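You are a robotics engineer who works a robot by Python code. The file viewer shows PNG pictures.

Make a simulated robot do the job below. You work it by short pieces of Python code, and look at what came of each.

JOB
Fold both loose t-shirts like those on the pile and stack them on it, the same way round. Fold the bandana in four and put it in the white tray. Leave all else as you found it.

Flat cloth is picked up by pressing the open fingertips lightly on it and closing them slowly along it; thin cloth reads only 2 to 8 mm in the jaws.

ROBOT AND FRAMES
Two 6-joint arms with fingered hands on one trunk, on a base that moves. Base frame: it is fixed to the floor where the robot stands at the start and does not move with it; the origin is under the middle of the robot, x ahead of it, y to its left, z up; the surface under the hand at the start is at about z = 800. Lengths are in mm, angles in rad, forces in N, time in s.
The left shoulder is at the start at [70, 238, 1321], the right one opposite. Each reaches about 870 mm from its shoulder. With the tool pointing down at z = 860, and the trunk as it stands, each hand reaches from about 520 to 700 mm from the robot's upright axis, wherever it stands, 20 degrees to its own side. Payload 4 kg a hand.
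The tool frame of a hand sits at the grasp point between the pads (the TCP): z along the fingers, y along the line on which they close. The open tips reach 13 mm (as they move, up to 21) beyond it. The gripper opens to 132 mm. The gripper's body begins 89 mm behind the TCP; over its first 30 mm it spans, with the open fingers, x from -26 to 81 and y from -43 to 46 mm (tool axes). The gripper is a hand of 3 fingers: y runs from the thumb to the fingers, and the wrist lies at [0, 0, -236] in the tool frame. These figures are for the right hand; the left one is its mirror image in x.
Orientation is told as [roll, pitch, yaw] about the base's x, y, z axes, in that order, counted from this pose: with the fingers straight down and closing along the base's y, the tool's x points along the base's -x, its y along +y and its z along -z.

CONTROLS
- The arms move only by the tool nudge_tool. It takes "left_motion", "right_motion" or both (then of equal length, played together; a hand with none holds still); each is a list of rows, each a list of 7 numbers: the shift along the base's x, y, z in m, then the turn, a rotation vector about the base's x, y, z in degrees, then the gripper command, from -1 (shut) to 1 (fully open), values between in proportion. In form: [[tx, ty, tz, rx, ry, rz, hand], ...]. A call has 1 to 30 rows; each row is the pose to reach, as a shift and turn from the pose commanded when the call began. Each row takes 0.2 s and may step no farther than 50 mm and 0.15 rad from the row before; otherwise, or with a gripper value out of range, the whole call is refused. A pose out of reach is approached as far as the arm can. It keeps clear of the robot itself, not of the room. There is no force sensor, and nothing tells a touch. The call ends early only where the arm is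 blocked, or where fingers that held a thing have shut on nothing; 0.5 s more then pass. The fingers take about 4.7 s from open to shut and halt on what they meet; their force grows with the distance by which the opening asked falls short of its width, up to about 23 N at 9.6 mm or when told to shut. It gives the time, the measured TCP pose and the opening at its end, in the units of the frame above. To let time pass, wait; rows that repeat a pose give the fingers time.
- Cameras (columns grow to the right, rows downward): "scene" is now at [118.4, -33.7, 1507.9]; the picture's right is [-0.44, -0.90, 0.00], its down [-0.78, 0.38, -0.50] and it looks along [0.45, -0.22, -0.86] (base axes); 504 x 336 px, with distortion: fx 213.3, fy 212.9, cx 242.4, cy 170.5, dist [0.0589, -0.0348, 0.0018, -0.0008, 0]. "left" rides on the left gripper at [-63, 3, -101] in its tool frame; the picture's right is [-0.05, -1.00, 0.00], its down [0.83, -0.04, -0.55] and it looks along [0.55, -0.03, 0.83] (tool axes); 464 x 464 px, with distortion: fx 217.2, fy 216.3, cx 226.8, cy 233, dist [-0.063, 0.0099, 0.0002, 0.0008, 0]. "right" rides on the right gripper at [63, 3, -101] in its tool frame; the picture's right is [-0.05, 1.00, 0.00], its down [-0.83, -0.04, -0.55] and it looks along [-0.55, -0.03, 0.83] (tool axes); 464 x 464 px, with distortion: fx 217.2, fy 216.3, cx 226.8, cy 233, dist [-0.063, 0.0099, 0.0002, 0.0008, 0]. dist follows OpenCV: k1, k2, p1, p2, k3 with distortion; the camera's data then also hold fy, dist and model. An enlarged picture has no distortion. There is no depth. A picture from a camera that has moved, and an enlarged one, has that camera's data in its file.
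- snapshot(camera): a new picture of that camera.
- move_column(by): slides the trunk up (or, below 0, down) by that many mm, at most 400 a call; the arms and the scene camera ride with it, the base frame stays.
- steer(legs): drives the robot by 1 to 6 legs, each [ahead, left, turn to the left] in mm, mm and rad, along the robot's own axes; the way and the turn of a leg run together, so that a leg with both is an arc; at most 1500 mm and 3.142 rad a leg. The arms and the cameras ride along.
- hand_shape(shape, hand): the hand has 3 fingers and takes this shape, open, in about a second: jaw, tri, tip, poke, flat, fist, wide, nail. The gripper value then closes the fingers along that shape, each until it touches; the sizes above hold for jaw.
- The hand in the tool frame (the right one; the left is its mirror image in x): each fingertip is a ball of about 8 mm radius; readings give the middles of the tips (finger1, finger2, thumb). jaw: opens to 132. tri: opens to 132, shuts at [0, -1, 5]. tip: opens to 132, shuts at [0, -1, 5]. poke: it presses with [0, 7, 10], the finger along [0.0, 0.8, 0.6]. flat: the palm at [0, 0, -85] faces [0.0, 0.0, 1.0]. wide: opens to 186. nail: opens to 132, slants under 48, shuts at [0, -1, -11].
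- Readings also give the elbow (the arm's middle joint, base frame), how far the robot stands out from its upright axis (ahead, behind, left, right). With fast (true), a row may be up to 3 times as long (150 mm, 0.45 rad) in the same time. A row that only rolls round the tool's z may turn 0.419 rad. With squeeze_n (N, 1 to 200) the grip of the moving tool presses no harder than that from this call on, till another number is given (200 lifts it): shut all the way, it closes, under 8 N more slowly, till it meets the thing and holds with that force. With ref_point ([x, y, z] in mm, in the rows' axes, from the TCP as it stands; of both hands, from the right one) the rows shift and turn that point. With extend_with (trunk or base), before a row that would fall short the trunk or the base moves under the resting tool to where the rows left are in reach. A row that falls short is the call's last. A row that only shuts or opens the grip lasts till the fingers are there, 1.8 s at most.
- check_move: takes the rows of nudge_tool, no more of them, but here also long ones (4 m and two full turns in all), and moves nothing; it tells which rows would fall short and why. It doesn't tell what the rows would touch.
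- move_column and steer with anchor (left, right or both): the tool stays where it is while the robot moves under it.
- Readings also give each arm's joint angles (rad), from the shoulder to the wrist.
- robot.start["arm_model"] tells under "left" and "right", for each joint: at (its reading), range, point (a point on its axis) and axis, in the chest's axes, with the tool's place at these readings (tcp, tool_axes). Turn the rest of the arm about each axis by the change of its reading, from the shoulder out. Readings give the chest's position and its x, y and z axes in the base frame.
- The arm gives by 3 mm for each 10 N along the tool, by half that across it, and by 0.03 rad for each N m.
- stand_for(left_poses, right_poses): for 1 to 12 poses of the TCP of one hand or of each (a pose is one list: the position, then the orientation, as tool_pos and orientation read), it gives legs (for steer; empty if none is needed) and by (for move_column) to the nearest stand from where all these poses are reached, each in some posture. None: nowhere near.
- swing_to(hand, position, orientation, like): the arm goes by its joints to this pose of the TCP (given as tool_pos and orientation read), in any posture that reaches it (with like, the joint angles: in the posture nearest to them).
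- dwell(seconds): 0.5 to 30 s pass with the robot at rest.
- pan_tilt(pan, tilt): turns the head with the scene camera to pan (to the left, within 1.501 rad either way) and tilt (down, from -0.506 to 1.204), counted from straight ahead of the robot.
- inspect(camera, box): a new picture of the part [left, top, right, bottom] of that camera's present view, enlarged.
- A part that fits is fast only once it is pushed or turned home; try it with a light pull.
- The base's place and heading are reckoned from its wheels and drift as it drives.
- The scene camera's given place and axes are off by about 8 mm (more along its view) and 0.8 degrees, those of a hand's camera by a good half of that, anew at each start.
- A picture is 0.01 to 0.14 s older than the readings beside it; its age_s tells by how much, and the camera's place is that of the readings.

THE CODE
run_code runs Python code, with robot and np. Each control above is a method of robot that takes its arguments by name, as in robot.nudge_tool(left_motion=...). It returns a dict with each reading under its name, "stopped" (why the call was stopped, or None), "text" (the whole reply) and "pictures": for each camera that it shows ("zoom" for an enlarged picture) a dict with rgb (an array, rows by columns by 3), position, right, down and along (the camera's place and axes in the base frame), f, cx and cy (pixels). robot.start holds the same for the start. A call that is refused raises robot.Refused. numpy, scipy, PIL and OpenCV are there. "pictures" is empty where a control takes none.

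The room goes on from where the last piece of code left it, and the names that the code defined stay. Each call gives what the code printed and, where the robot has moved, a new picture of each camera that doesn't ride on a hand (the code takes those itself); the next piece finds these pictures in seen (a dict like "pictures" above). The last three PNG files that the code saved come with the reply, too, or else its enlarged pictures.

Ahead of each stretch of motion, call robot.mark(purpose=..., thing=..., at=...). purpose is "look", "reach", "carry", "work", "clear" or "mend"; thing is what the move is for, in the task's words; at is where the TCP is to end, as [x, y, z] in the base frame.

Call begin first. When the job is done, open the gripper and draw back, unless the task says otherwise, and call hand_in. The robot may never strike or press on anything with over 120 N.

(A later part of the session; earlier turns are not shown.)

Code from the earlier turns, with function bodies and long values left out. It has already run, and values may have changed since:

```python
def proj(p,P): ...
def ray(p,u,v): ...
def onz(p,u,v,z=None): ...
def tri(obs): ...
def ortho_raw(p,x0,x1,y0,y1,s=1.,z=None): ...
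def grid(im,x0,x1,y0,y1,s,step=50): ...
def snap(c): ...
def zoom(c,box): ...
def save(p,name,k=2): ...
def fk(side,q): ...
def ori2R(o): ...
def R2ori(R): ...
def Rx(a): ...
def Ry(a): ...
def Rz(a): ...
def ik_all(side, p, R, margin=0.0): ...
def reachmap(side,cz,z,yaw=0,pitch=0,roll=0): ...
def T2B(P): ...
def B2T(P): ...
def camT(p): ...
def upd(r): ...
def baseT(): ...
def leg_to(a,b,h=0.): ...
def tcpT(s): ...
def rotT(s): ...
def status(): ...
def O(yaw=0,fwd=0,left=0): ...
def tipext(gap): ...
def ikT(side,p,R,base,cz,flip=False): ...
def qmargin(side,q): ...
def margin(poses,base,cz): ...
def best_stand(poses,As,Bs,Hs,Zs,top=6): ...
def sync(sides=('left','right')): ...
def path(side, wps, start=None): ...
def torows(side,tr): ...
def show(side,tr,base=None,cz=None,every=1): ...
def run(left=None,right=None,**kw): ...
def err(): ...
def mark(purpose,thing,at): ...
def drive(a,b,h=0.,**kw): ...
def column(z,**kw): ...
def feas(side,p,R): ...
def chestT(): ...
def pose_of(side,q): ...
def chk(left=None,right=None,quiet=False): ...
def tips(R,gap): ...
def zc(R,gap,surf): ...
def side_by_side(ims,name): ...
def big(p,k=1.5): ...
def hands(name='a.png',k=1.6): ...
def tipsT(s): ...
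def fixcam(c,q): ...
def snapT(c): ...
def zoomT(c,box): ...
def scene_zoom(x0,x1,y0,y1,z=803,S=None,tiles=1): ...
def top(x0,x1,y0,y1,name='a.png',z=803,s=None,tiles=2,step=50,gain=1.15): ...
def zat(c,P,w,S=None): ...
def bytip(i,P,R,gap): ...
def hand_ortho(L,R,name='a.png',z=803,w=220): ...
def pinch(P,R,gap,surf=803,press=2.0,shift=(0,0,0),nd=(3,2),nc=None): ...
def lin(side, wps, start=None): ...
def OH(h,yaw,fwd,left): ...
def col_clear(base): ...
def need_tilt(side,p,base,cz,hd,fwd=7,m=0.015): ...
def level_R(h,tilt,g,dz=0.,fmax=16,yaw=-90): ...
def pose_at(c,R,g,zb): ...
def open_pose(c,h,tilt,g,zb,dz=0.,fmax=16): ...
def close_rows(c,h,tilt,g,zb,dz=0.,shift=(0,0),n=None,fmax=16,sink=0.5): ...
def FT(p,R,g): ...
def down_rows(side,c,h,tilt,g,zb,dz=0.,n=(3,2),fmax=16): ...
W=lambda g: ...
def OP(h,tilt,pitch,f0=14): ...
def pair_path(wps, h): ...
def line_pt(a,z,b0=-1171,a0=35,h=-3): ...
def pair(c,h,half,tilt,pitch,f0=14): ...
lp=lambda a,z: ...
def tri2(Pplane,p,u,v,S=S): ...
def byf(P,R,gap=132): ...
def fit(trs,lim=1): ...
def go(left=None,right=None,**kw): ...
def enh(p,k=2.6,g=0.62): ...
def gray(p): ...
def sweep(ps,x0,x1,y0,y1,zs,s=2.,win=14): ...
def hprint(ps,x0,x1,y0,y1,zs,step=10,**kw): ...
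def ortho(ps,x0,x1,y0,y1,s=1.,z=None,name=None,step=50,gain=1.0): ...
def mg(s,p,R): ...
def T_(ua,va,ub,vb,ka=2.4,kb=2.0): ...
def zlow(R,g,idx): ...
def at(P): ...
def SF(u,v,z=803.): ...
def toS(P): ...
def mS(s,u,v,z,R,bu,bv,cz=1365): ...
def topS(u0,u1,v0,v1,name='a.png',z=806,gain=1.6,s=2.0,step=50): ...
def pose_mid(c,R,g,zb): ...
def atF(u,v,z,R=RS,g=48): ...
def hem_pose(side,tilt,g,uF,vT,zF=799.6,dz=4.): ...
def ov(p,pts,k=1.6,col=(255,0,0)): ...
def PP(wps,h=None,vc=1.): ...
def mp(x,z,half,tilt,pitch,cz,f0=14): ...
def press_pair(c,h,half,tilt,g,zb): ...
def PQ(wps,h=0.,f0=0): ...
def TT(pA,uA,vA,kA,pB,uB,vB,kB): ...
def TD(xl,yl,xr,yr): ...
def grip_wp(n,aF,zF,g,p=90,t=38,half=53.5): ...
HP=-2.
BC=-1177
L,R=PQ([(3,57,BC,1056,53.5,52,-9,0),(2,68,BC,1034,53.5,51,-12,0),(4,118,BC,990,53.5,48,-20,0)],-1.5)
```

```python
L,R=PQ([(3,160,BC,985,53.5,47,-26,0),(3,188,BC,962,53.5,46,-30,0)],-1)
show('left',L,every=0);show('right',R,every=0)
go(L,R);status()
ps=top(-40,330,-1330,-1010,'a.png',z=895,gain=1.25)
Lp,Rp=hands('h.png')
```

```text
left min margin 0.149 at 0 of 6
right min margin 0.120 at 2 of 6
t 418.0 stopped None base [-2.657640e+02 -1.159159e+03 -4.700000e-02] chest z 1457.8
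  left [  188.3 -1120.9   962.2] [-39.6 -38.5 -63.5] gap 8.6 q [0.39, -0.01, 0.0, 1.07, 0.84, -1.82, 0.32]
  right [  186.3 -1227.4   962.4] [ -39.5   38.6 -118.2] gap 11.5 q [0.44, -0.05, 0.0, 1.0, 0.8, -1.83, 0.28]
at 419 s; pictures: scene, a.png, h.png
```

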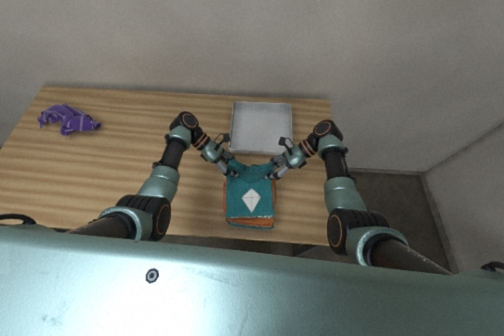

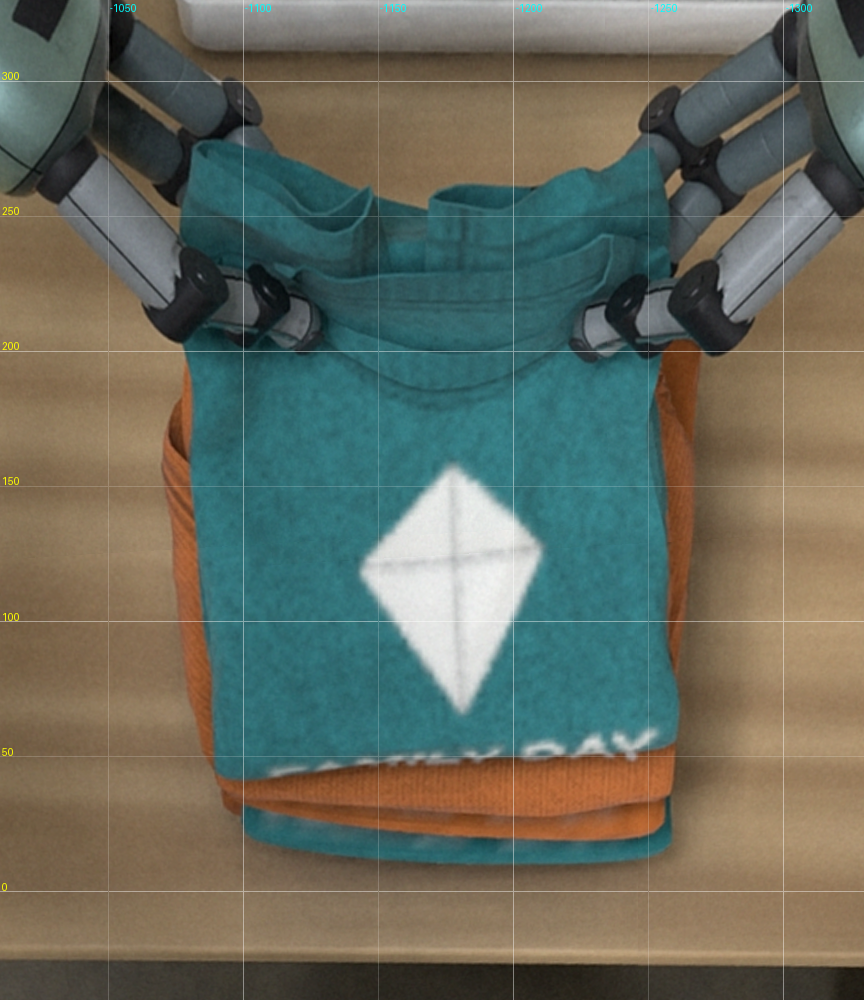

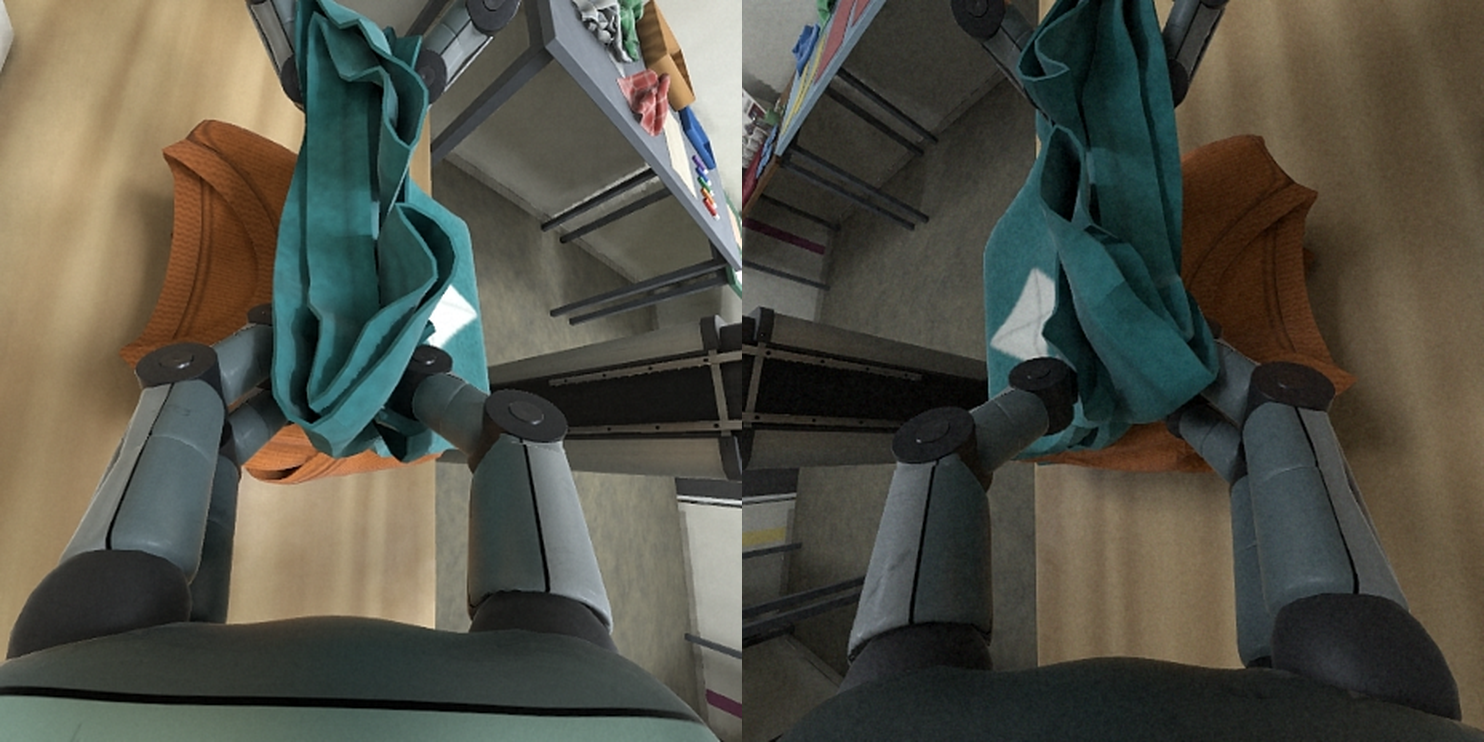

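```python
mark('mend','folded teal t-shirt: lay it again, nearer the front',(203,-1230,920))
L,R=PQ([(4,140,BC,1035,53.5,49,-15,0),(3,90,BC,1088,53.5,52,-6,0),(3,36,BC,1086,53.5,54,-5,0),(3,33,BC,1047,53.5,53,-5,0)],-1.5)
show('left',L,every=0);show('right',R,every=0)
go(L,R);status()
ps=top(-40,330,-1330,-1010,'a.png',z=885,gain=1.25)
```

```text
left min margin 0.126 at 5 of 13
right min margin 0.094 at 5 of 13
t 422.9 stopped None base [-2.657640e+02 -1.159159e+03 -4.700000e-02] chest z 1457.8
  left [   34.  -1120.8  1047.3] [ -8.3 -52.8 -84.9] gap 7.6 q [-0.33, 0.03, 0.0, 2.13, 0.98, -1.73, 0.28]
  right [   30.9 -1227.4  1048.2] [ -8.   52.8 -98. ] gap 11.2 q [-0.31, 0.02, 0.0, 2.12, 0.97, -1.77, 0.26]
at 423 s; pictures: scene, a.png
```

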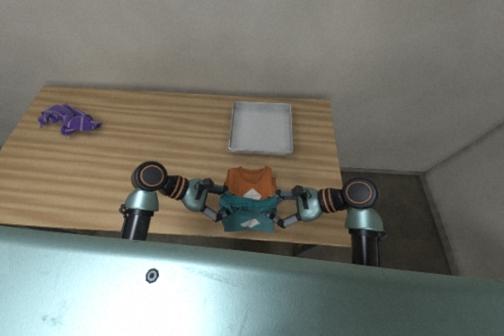

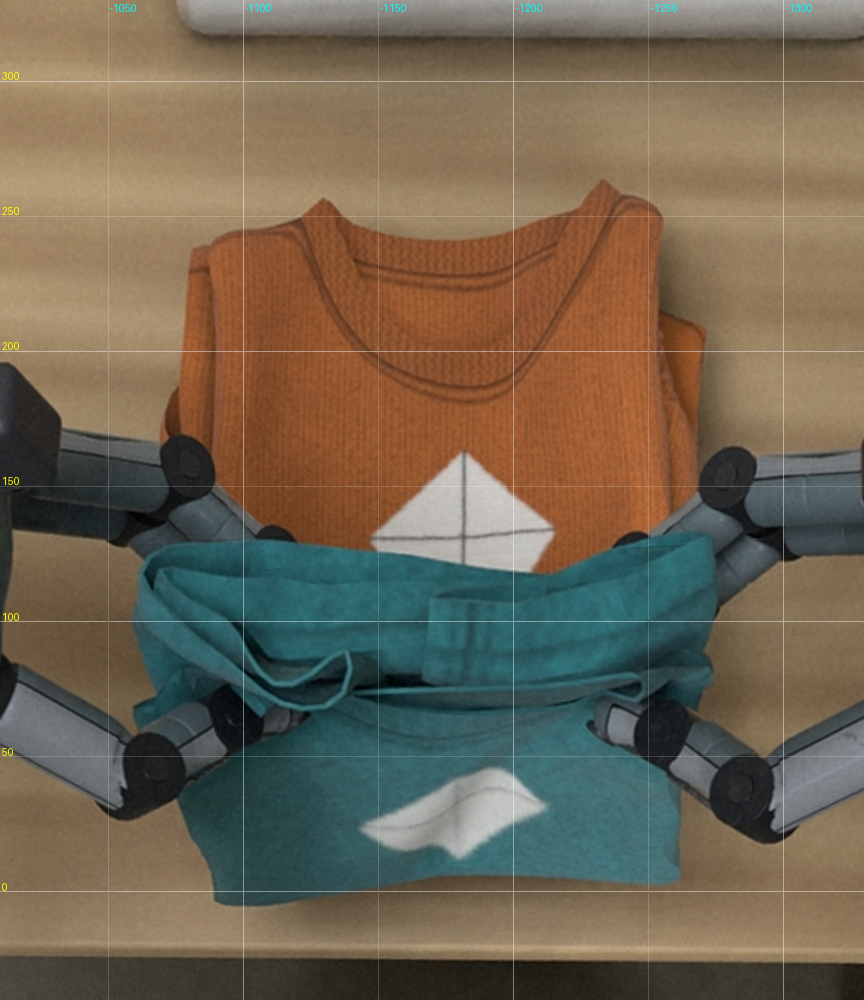

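```python
mark('carry','folded teal t-shirt onto the pile',(200,-1230,922))
L,R=PQ([(2,60,BC,1040,53.5,51,-10,0),(3,105,BC,1012,53.5,48,-18,0),(3,148,BC,974,53.5,47,-26,0),(3,182,BC,940,53.5,46,-32,0)],-1.5)
show('left',L,every=0);show('right',R,every=0)
go(L,R);status()
ps=top(-40,330,-1330,-1010,'a.png',z=900,gain=1.25)
Lp,Rp=hands('h.png')
```

```text
left min margin 0.133 at 4 of 11
right min margin 0.103 at 4 of 11
t 425.7 stopped None base [-2.656660e+02 -1.159135e+03 -4.700000e-02] chest z 1457.7
  left [  183.2 -1121.1   940.3] [-42.  -37.7 -62.6] gap 7.6 q [0.42, -0.01, 0.0, 0.93, 0.83, -1.79, 0.26]
  right [  180.2 -1228.    940.8] [ -41.8   37.6 -120.2] gap 11.5 q [0.45, -0.04, 0.0, 0.89, 0.79, -1.78, 0.25]
at 427 s; pictures: scene, a.png, h.png
```

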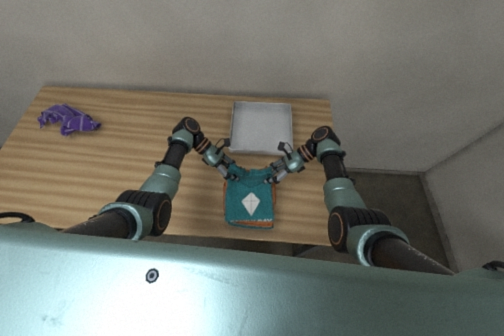

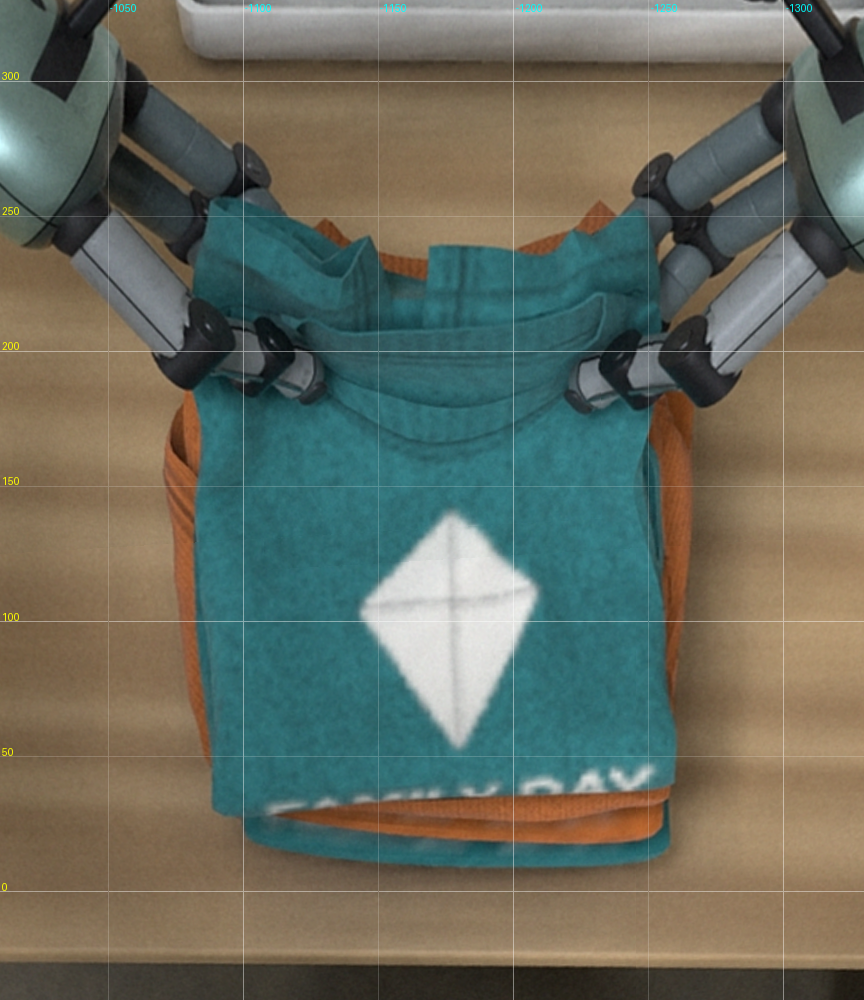

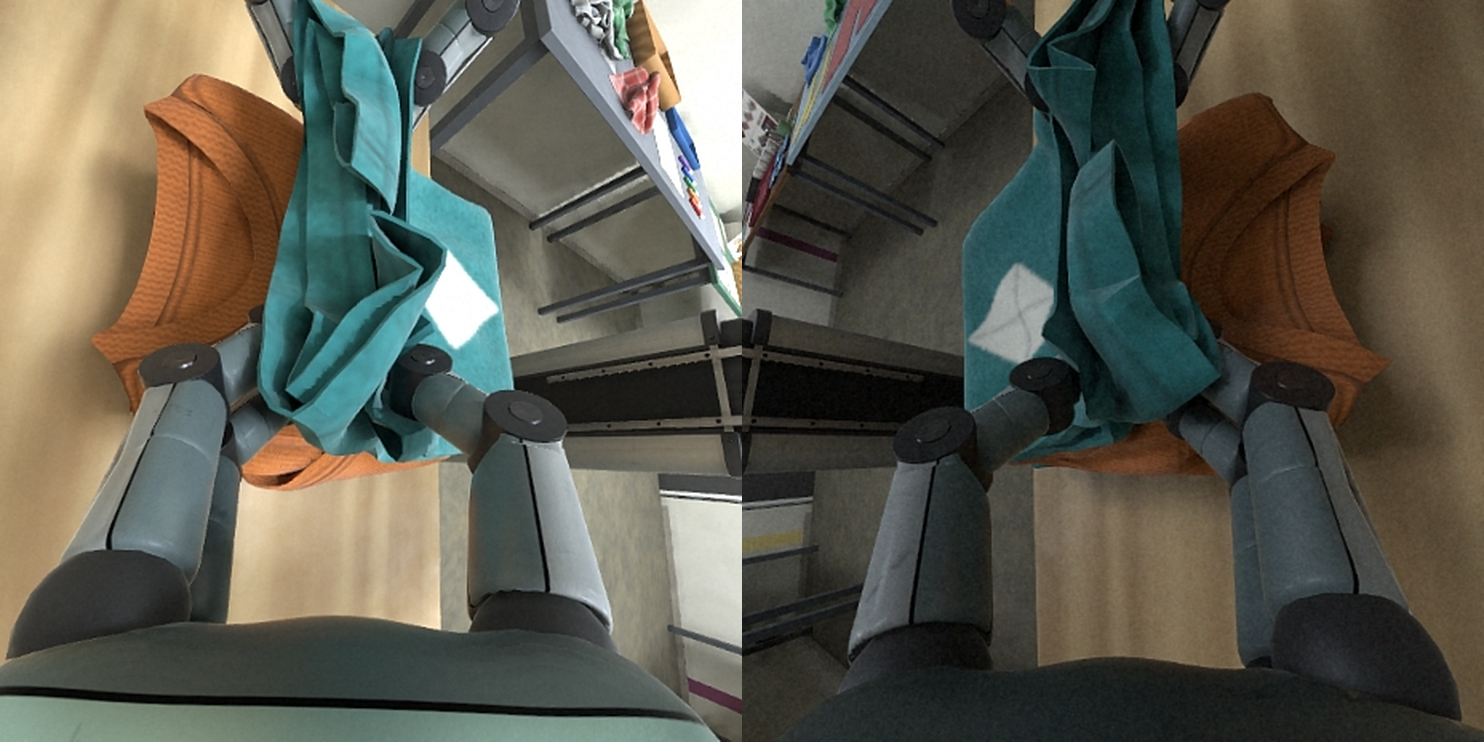

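```python
L,R=PQ([(2,194,BC,932,53.5,45,-32,0),(2,205,BC,923,53.5,44,-31,0)],-2.5)
show('left',L,every=0);show('right',R,every=0)
print([np.round(L[-1][0]+t) for t in tips(L[-1][1],24)])
go(L,R);status();err()
ps=top(-40,330,-1330,-1010,'a.png',z=900,gain=1.25)
Lp,Rp=hands('h.png')
```

```text
left min margin 0.135 at 3 of 4
right min margin 0.119 at 3 of 4
[array([  219., -1119.,   902.]), array([  226., -1136.,   917.]), array([  188., -1125.,   931.])]
t 428.4 stopped None base [-2.657640e+02 -1.159159e+03 -4.700000e-02] chest z 1457.7
  left [  207.1 -1120.7   923.2] [-40.2 -36.7 -65.7] gap 7.6 q [0.59, -0.02, 0.0, 0.63, 0.77, -1.7, 0.14]
  right [  203.2 -1227.2   923.6] [ -39.7   36.4 -118.9] gap 11.5 q [0.58, -0.05, 0.0, 0.65, 0.75, -1.68, 0.17]
  left meas-cmd [-0.2  2.8  0.2] tips [[-12.4, 5.4, 2.9], [12.3, 7.5, 2.5], [0.0, -9.3, 2.5]] gap 7.6
  right meas-cmd [0.5 3.3 0.6] tips [[12.6, 7.2, 2.3], [-11.9, 8.2, 2.4], [-0.5, -11.2, 1.8]] gap 11.5
at 429 s; pictures: scene, a.png, h.png
```

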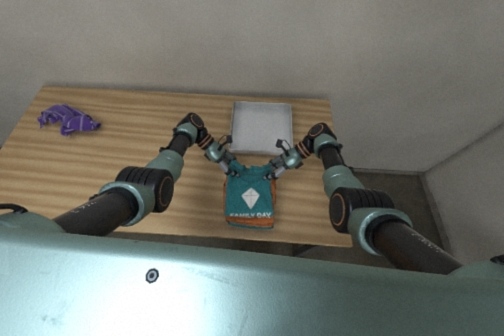

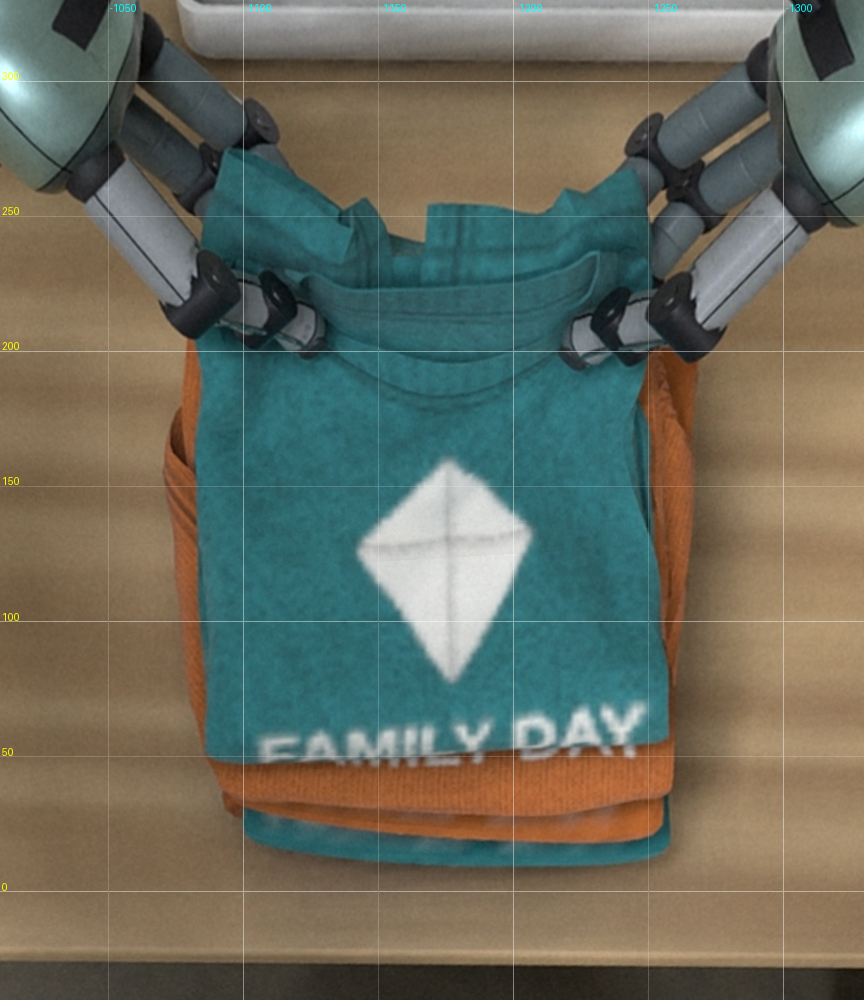

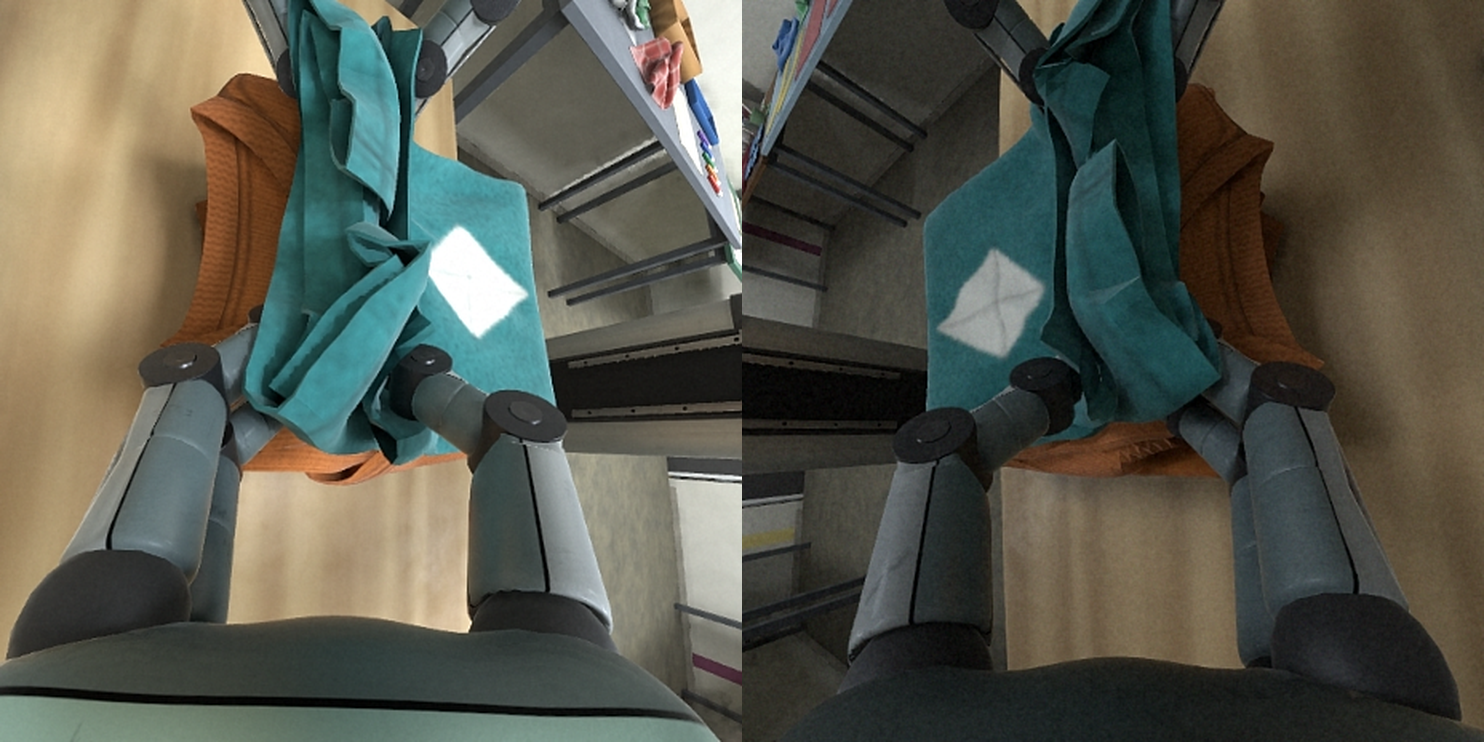

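```python
L,R=PQ([(4,188,BC-2,919,53.5,44,-36,0)],-3)
show('left',L,every=0);show('right',R,every=0)
go(L,R);status();err()
ps=top(-40,330,-1330,-1010,'a.png',z=900,gain=1.25)
```

```text
left min margin 0.070 at 3 of 4
right min margin 0.090 at 3 of 4
t 430.5 stopped None base [-2.657640e+02 -1.159159e+03 -4.700000e-02] chest z 1457.7
  left [  190.6 -1123.    919.3] [-45.  -34.2 -63.3] gap 7.6 q [0.6, -0.03, 0.0, 0.57, 0.76, -1.72, 0.17]
  right [  184.2 -1229.6   920. ] [ -45.1   34.  -122.6] gap 11.5 q [0.56, -0.04, 0.0, 0.63, 0.76, -1.72, 0.21]
  left meas-cmd [-0.2  2.5  0.3] tips [[-12.4, 5.4, 2.9], [12.3, 7.5, 2.5], [0.0, -9.3, 2.5]] gap 7.6
  right meas-cmd [-1.   2.9  1. ] tips [[12.6, 7.2, 2.3], [-11.9, 8.2, 2.4], [-0.5, -11.2, 1.8]] gap 11.5
at 431 s; pictures: scene, a.png
```

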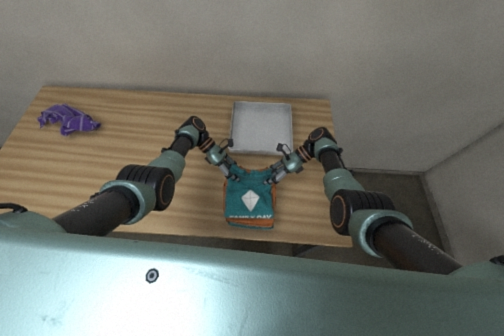

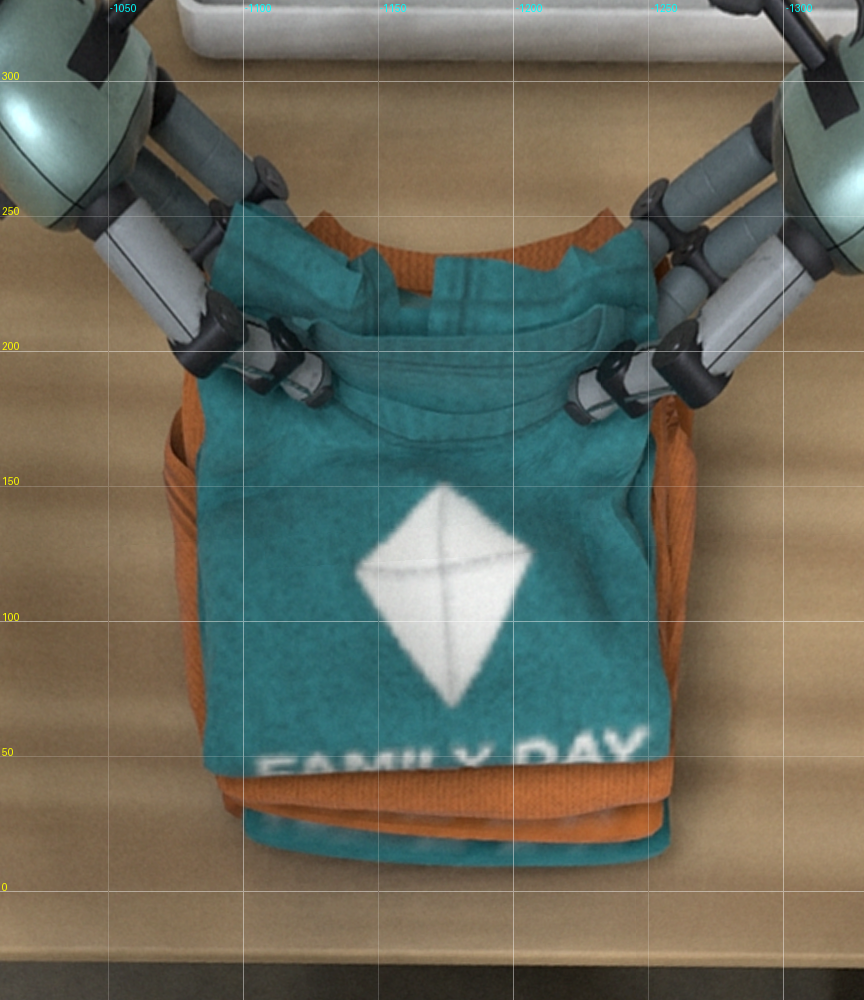

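```python
mark('clear','folded teal t-shirt',(290,-1260,985))
L,R=PQ([(2,198,BC-2,923,53.5,44,-33,0),(6,204,BC-2,927,54,44,-31,28),(4,240,BC-2,927,55,43,-20,28),(4,280,BC-2,930,56,42,-8,28),(4,275,BC-2,1000,85,40,0,32)],-2.5)
show('left',L,every=0);show('right',R,every=0)
for l in R[::2]: print(np.round(l[0]+tips(l[1],l[2])).tolist())
go(L,R);status()
ps=top(-40,330,-1330,-1010,'a.png',z=903,gain=1.25)
Lp,Rp=hands('h.png')
```

```text
left min margin 0.095 at 0 of 20
right min margin 0.095 at 0 of 20
[[201.0, -1221.0, 921.0], [191.0, -1238.0, 907.0], [183.0, -1229.0, 924.0]]
[[209.0, -1221.0, 922.0], [199.0, -1238.0, 908.0], [186.0, -1229.0, 928.0]]
[[214.0, -1221.0, 922.0], [205.0, -1238.0, 908.0], [184.0, -1229.0, 932.0]]
[[220.0, -1222.0, 921.0], [211.0, -1238.0, 906.0], [181.0, -1229.0, 935.0]]
[[229.0, -1222.0, 921.0], [220.0, -1239.0, 906.0], [185.0, -1229.0, 935.0]]
[[250.0, -1222.0, 923.0], [242.0, -1240.0, 908.0], [205.0, -1230.0, 933.0]]
[[272.0, -1223.0, 925.0], [266.0, -1240.0, 909.0], [226.0, -1230.0, 931.0]]
[[296.0, -1223.0, 929.0], [292.0, -1241.0, 913.0], [250.0, -1231.0, 930.0]]
[[301.0, -1226.0, 939.0], [298.0, -1244.0, 923.0], [254.0, -1234.0, 936.0]]
[[299.0, -1242.0, 978.0], [298.0, -1260.0, 962.0], [250.0, -1250.0, 973.0]]
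t 435.1 stopped None base [-2.657640e+02 -1.159159e+03 -4.700000e-02] chest z 1457.7
  left [  277.5 -1091.1  1000.5] [  0.  -40.  -92.4] gap 30.6 q [0.4, 0.02, 0.0, 1.29, 0.72, -1.67, 0.07]
  right [  270.5 -1260.8  1001.1] [ -0.1  39.7 -92.4] gap 31.7 q [0.4, -0.02, 0.0, 1.3, 0.67, -1.66, 0.08]
at 435 s; pictures: scene, a.png, h.png
```

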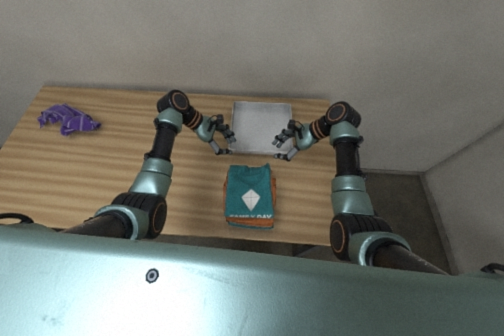

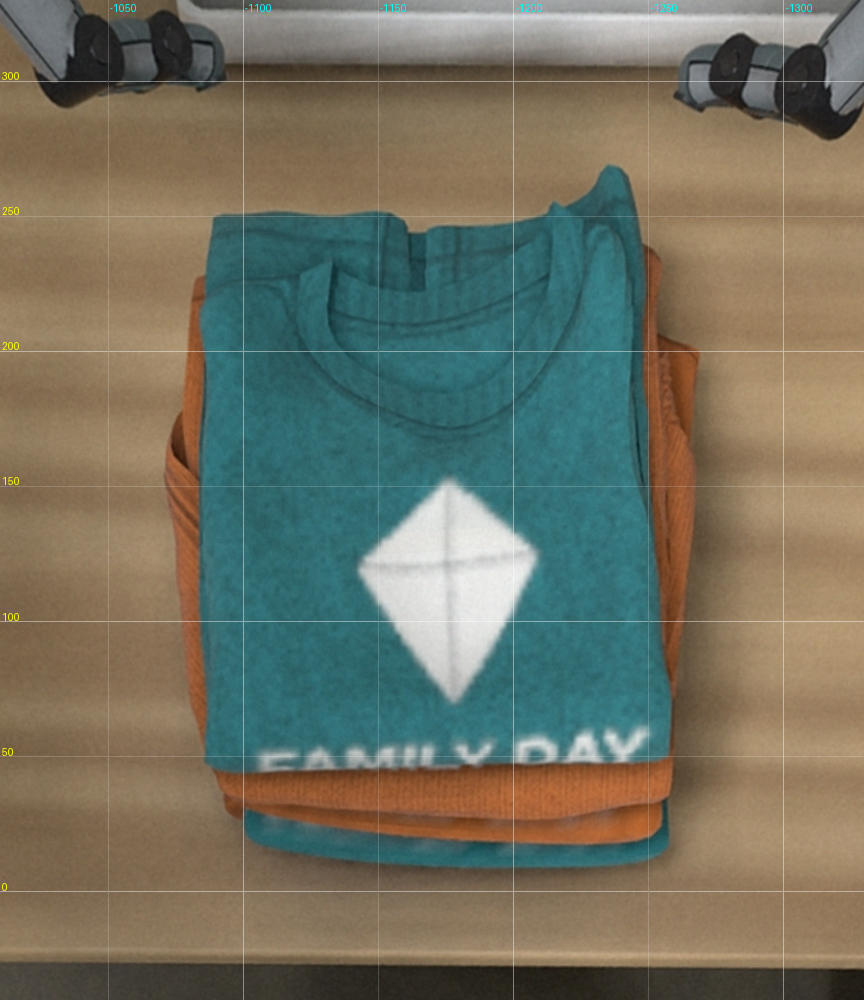

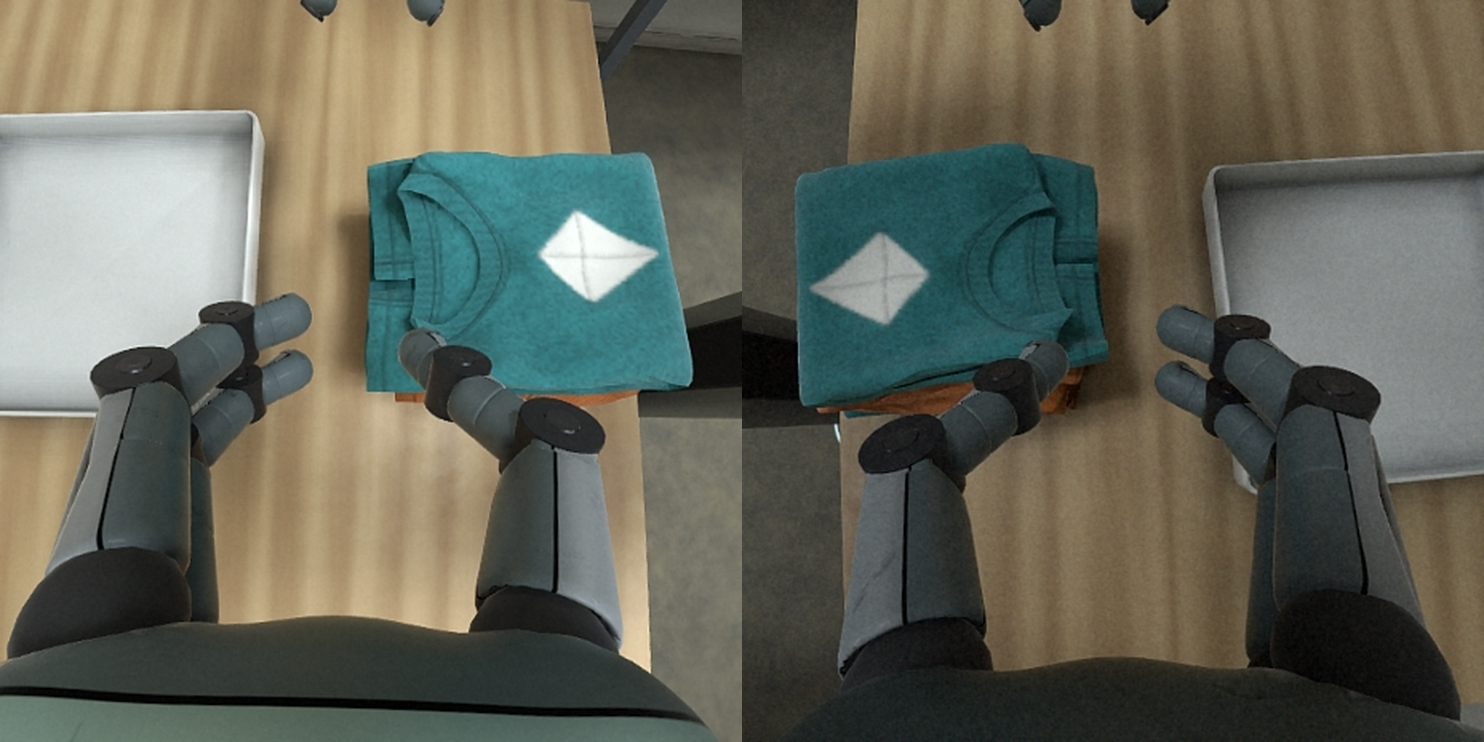

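```python
ps=top(350,700,-480,-30,'a.png',z=812,gain=1.3)
pa=zat('scene',(510,-250,812),420);save(pa,'b.png',2.4)
```

```text
at 435 s; pictures: a.png, b.png
```

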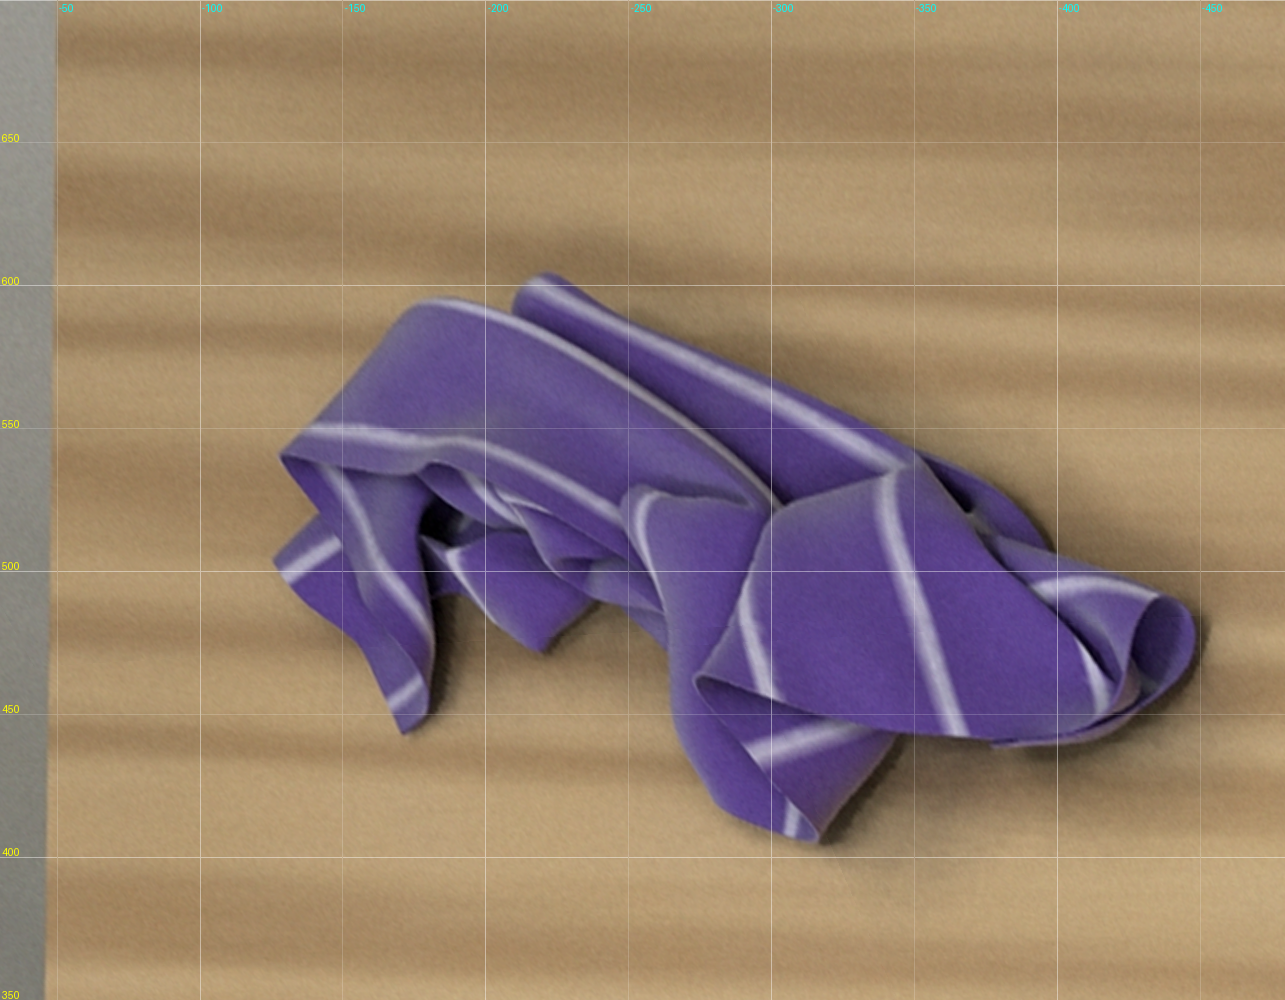

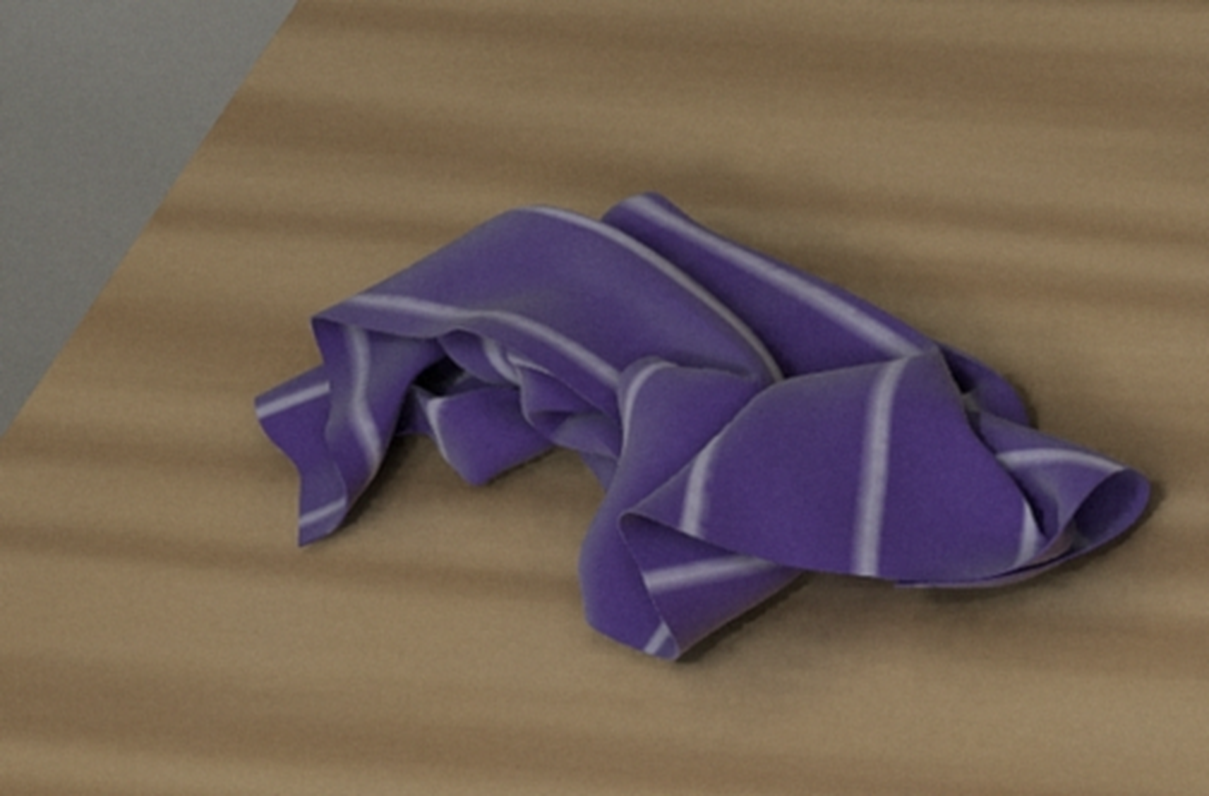

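```python
mark('reach','bandana',(445,-140,830))
b=baseT();hb=np.degrees(b[2])
def BF(x,y,z): 
    b=baseT();p=Rz(b[2])@np.array([x,y,0.]);return np.array([b[0]+p[0],b[1]+p[1],z])
L=path('left',[(6,BF(470,290,1030),OH(hb,-90,8,-12),36)]);R=path('right',[(6,BF(470,-250,1030),OH(hb,-90,8,18),36)])
show('left',L,every=0);show('right',R,every=0);go(L,R)
drive(-130,-470,0);status()
column(1390);status()
ps=top(350,700,-480,-30,'a.png',z=812,gain=1.3)
Lp,Rp=hands('h.png')
```

```text
left min margin 0.220 at 4 of 6
right min margin 0.193 at 0 of 6
t 441.2 stopped None base [-1.41057e+02 -4.46563e+02  7.00000e-03] chest z 1457.7
  left [ 334.7 -150.5 1030.7] [  7.9 -12.2 -90.1] gap 34.9 q [0.12, 0.41, 0.0, 1.85, 0.64, -1.78, 0.18]
  right [ 336.1 -690.1 1031.6] [  7.9  18.  -90. ] gap 34.9 q [0.11, 0.32, 0.0, 1.87, 0.65, -1.78, 0.22]
t 442.6 stopped None base [-1.40983e+02 -4.46442e+02  7.00000e-03] chest z 1390.2
  left [ 334.9 -150.9  964.1] [  7.9 -12.1 -90.2] gap 34.9 q [0.12, 0.42, 0.0, 1.85, 0.64, -1.78, 0.18]
  right [ 336.2 -690.8  964.6] [  7.9  18.  -90. ] gap 34.9 q [0.11, 0.32, 0.0, 1.88, 0.65, -1.78, 0.22]
at 443 s; pictures: scene, a.png, h.png
```

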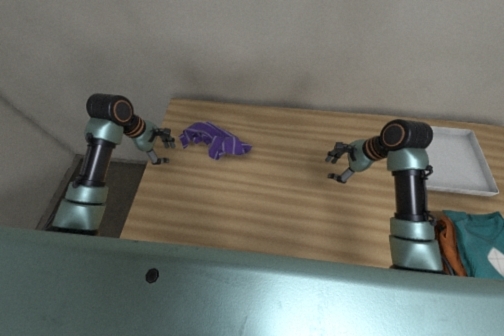

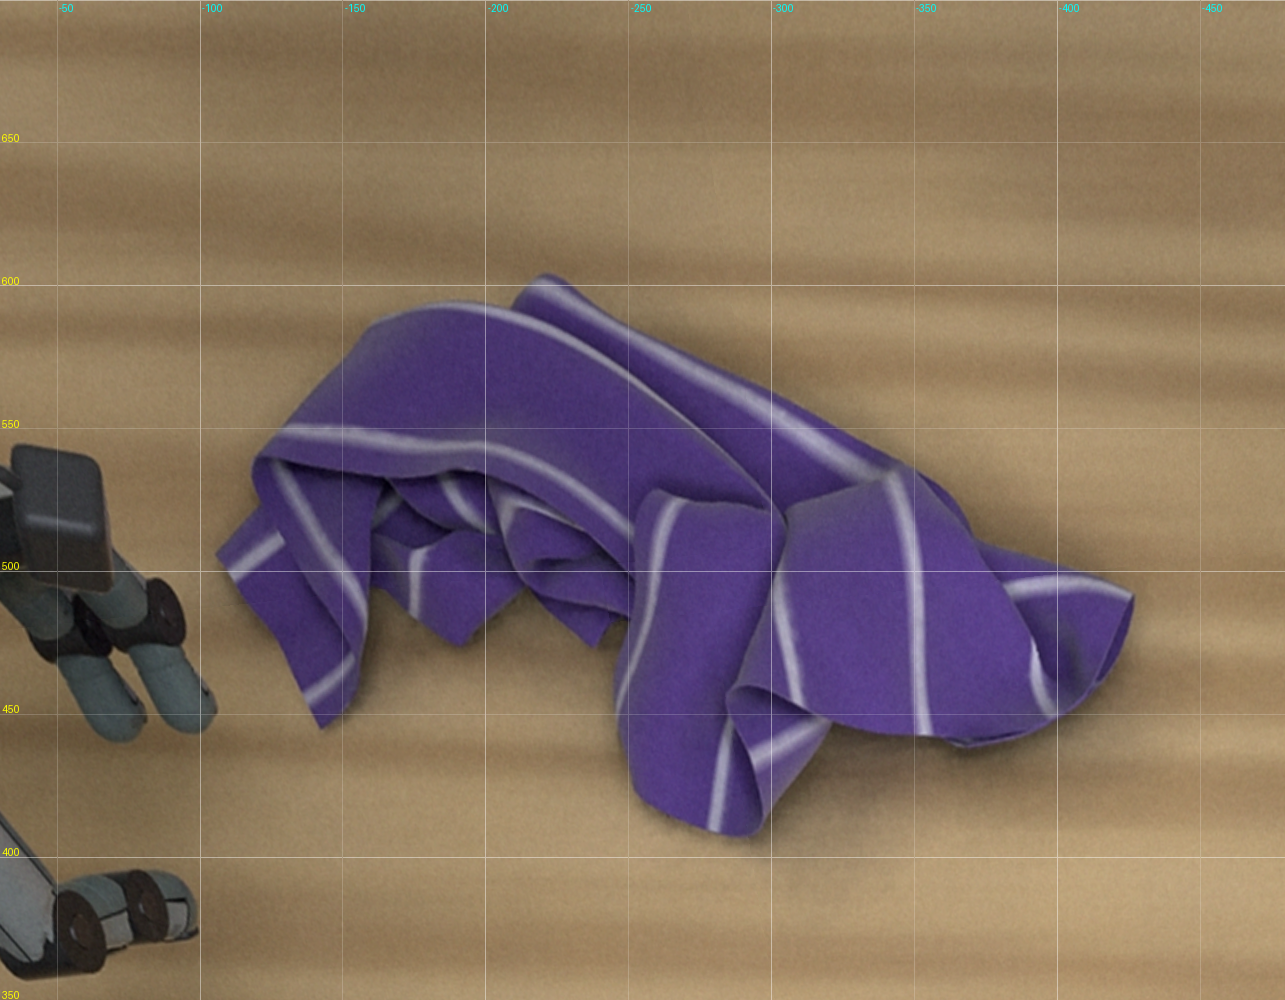

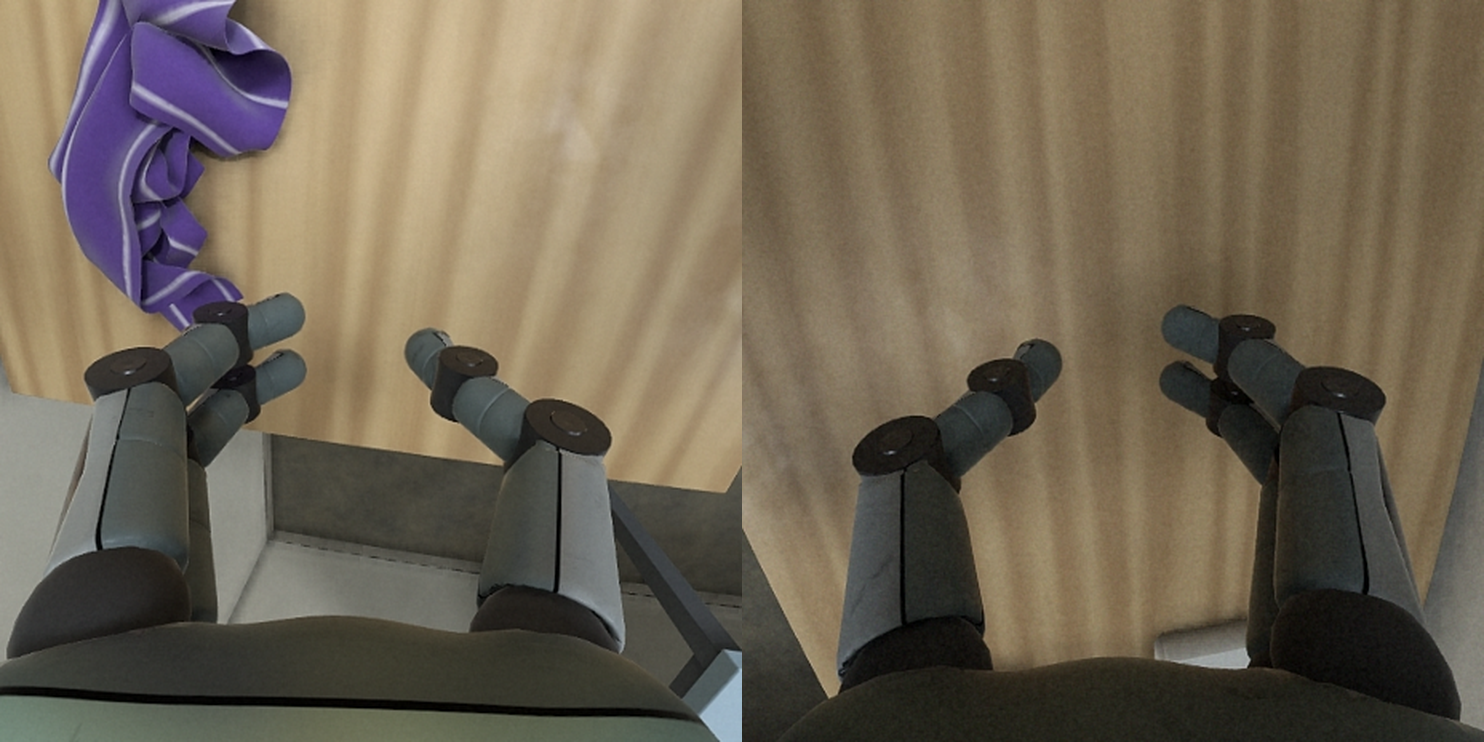

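```python
pa=zat('scene',(495,-170,812),200);save(pa,'a.png',2.4)
pc=zat('scene',(470,-340,820),220);save(pc,'c.png',2.4)
pb=zoomT('left',[20,70,190,240]);save(pb,'b.png',2.2)
```

```text
at 443 s; pictures: a.png, c.png, b.png
```

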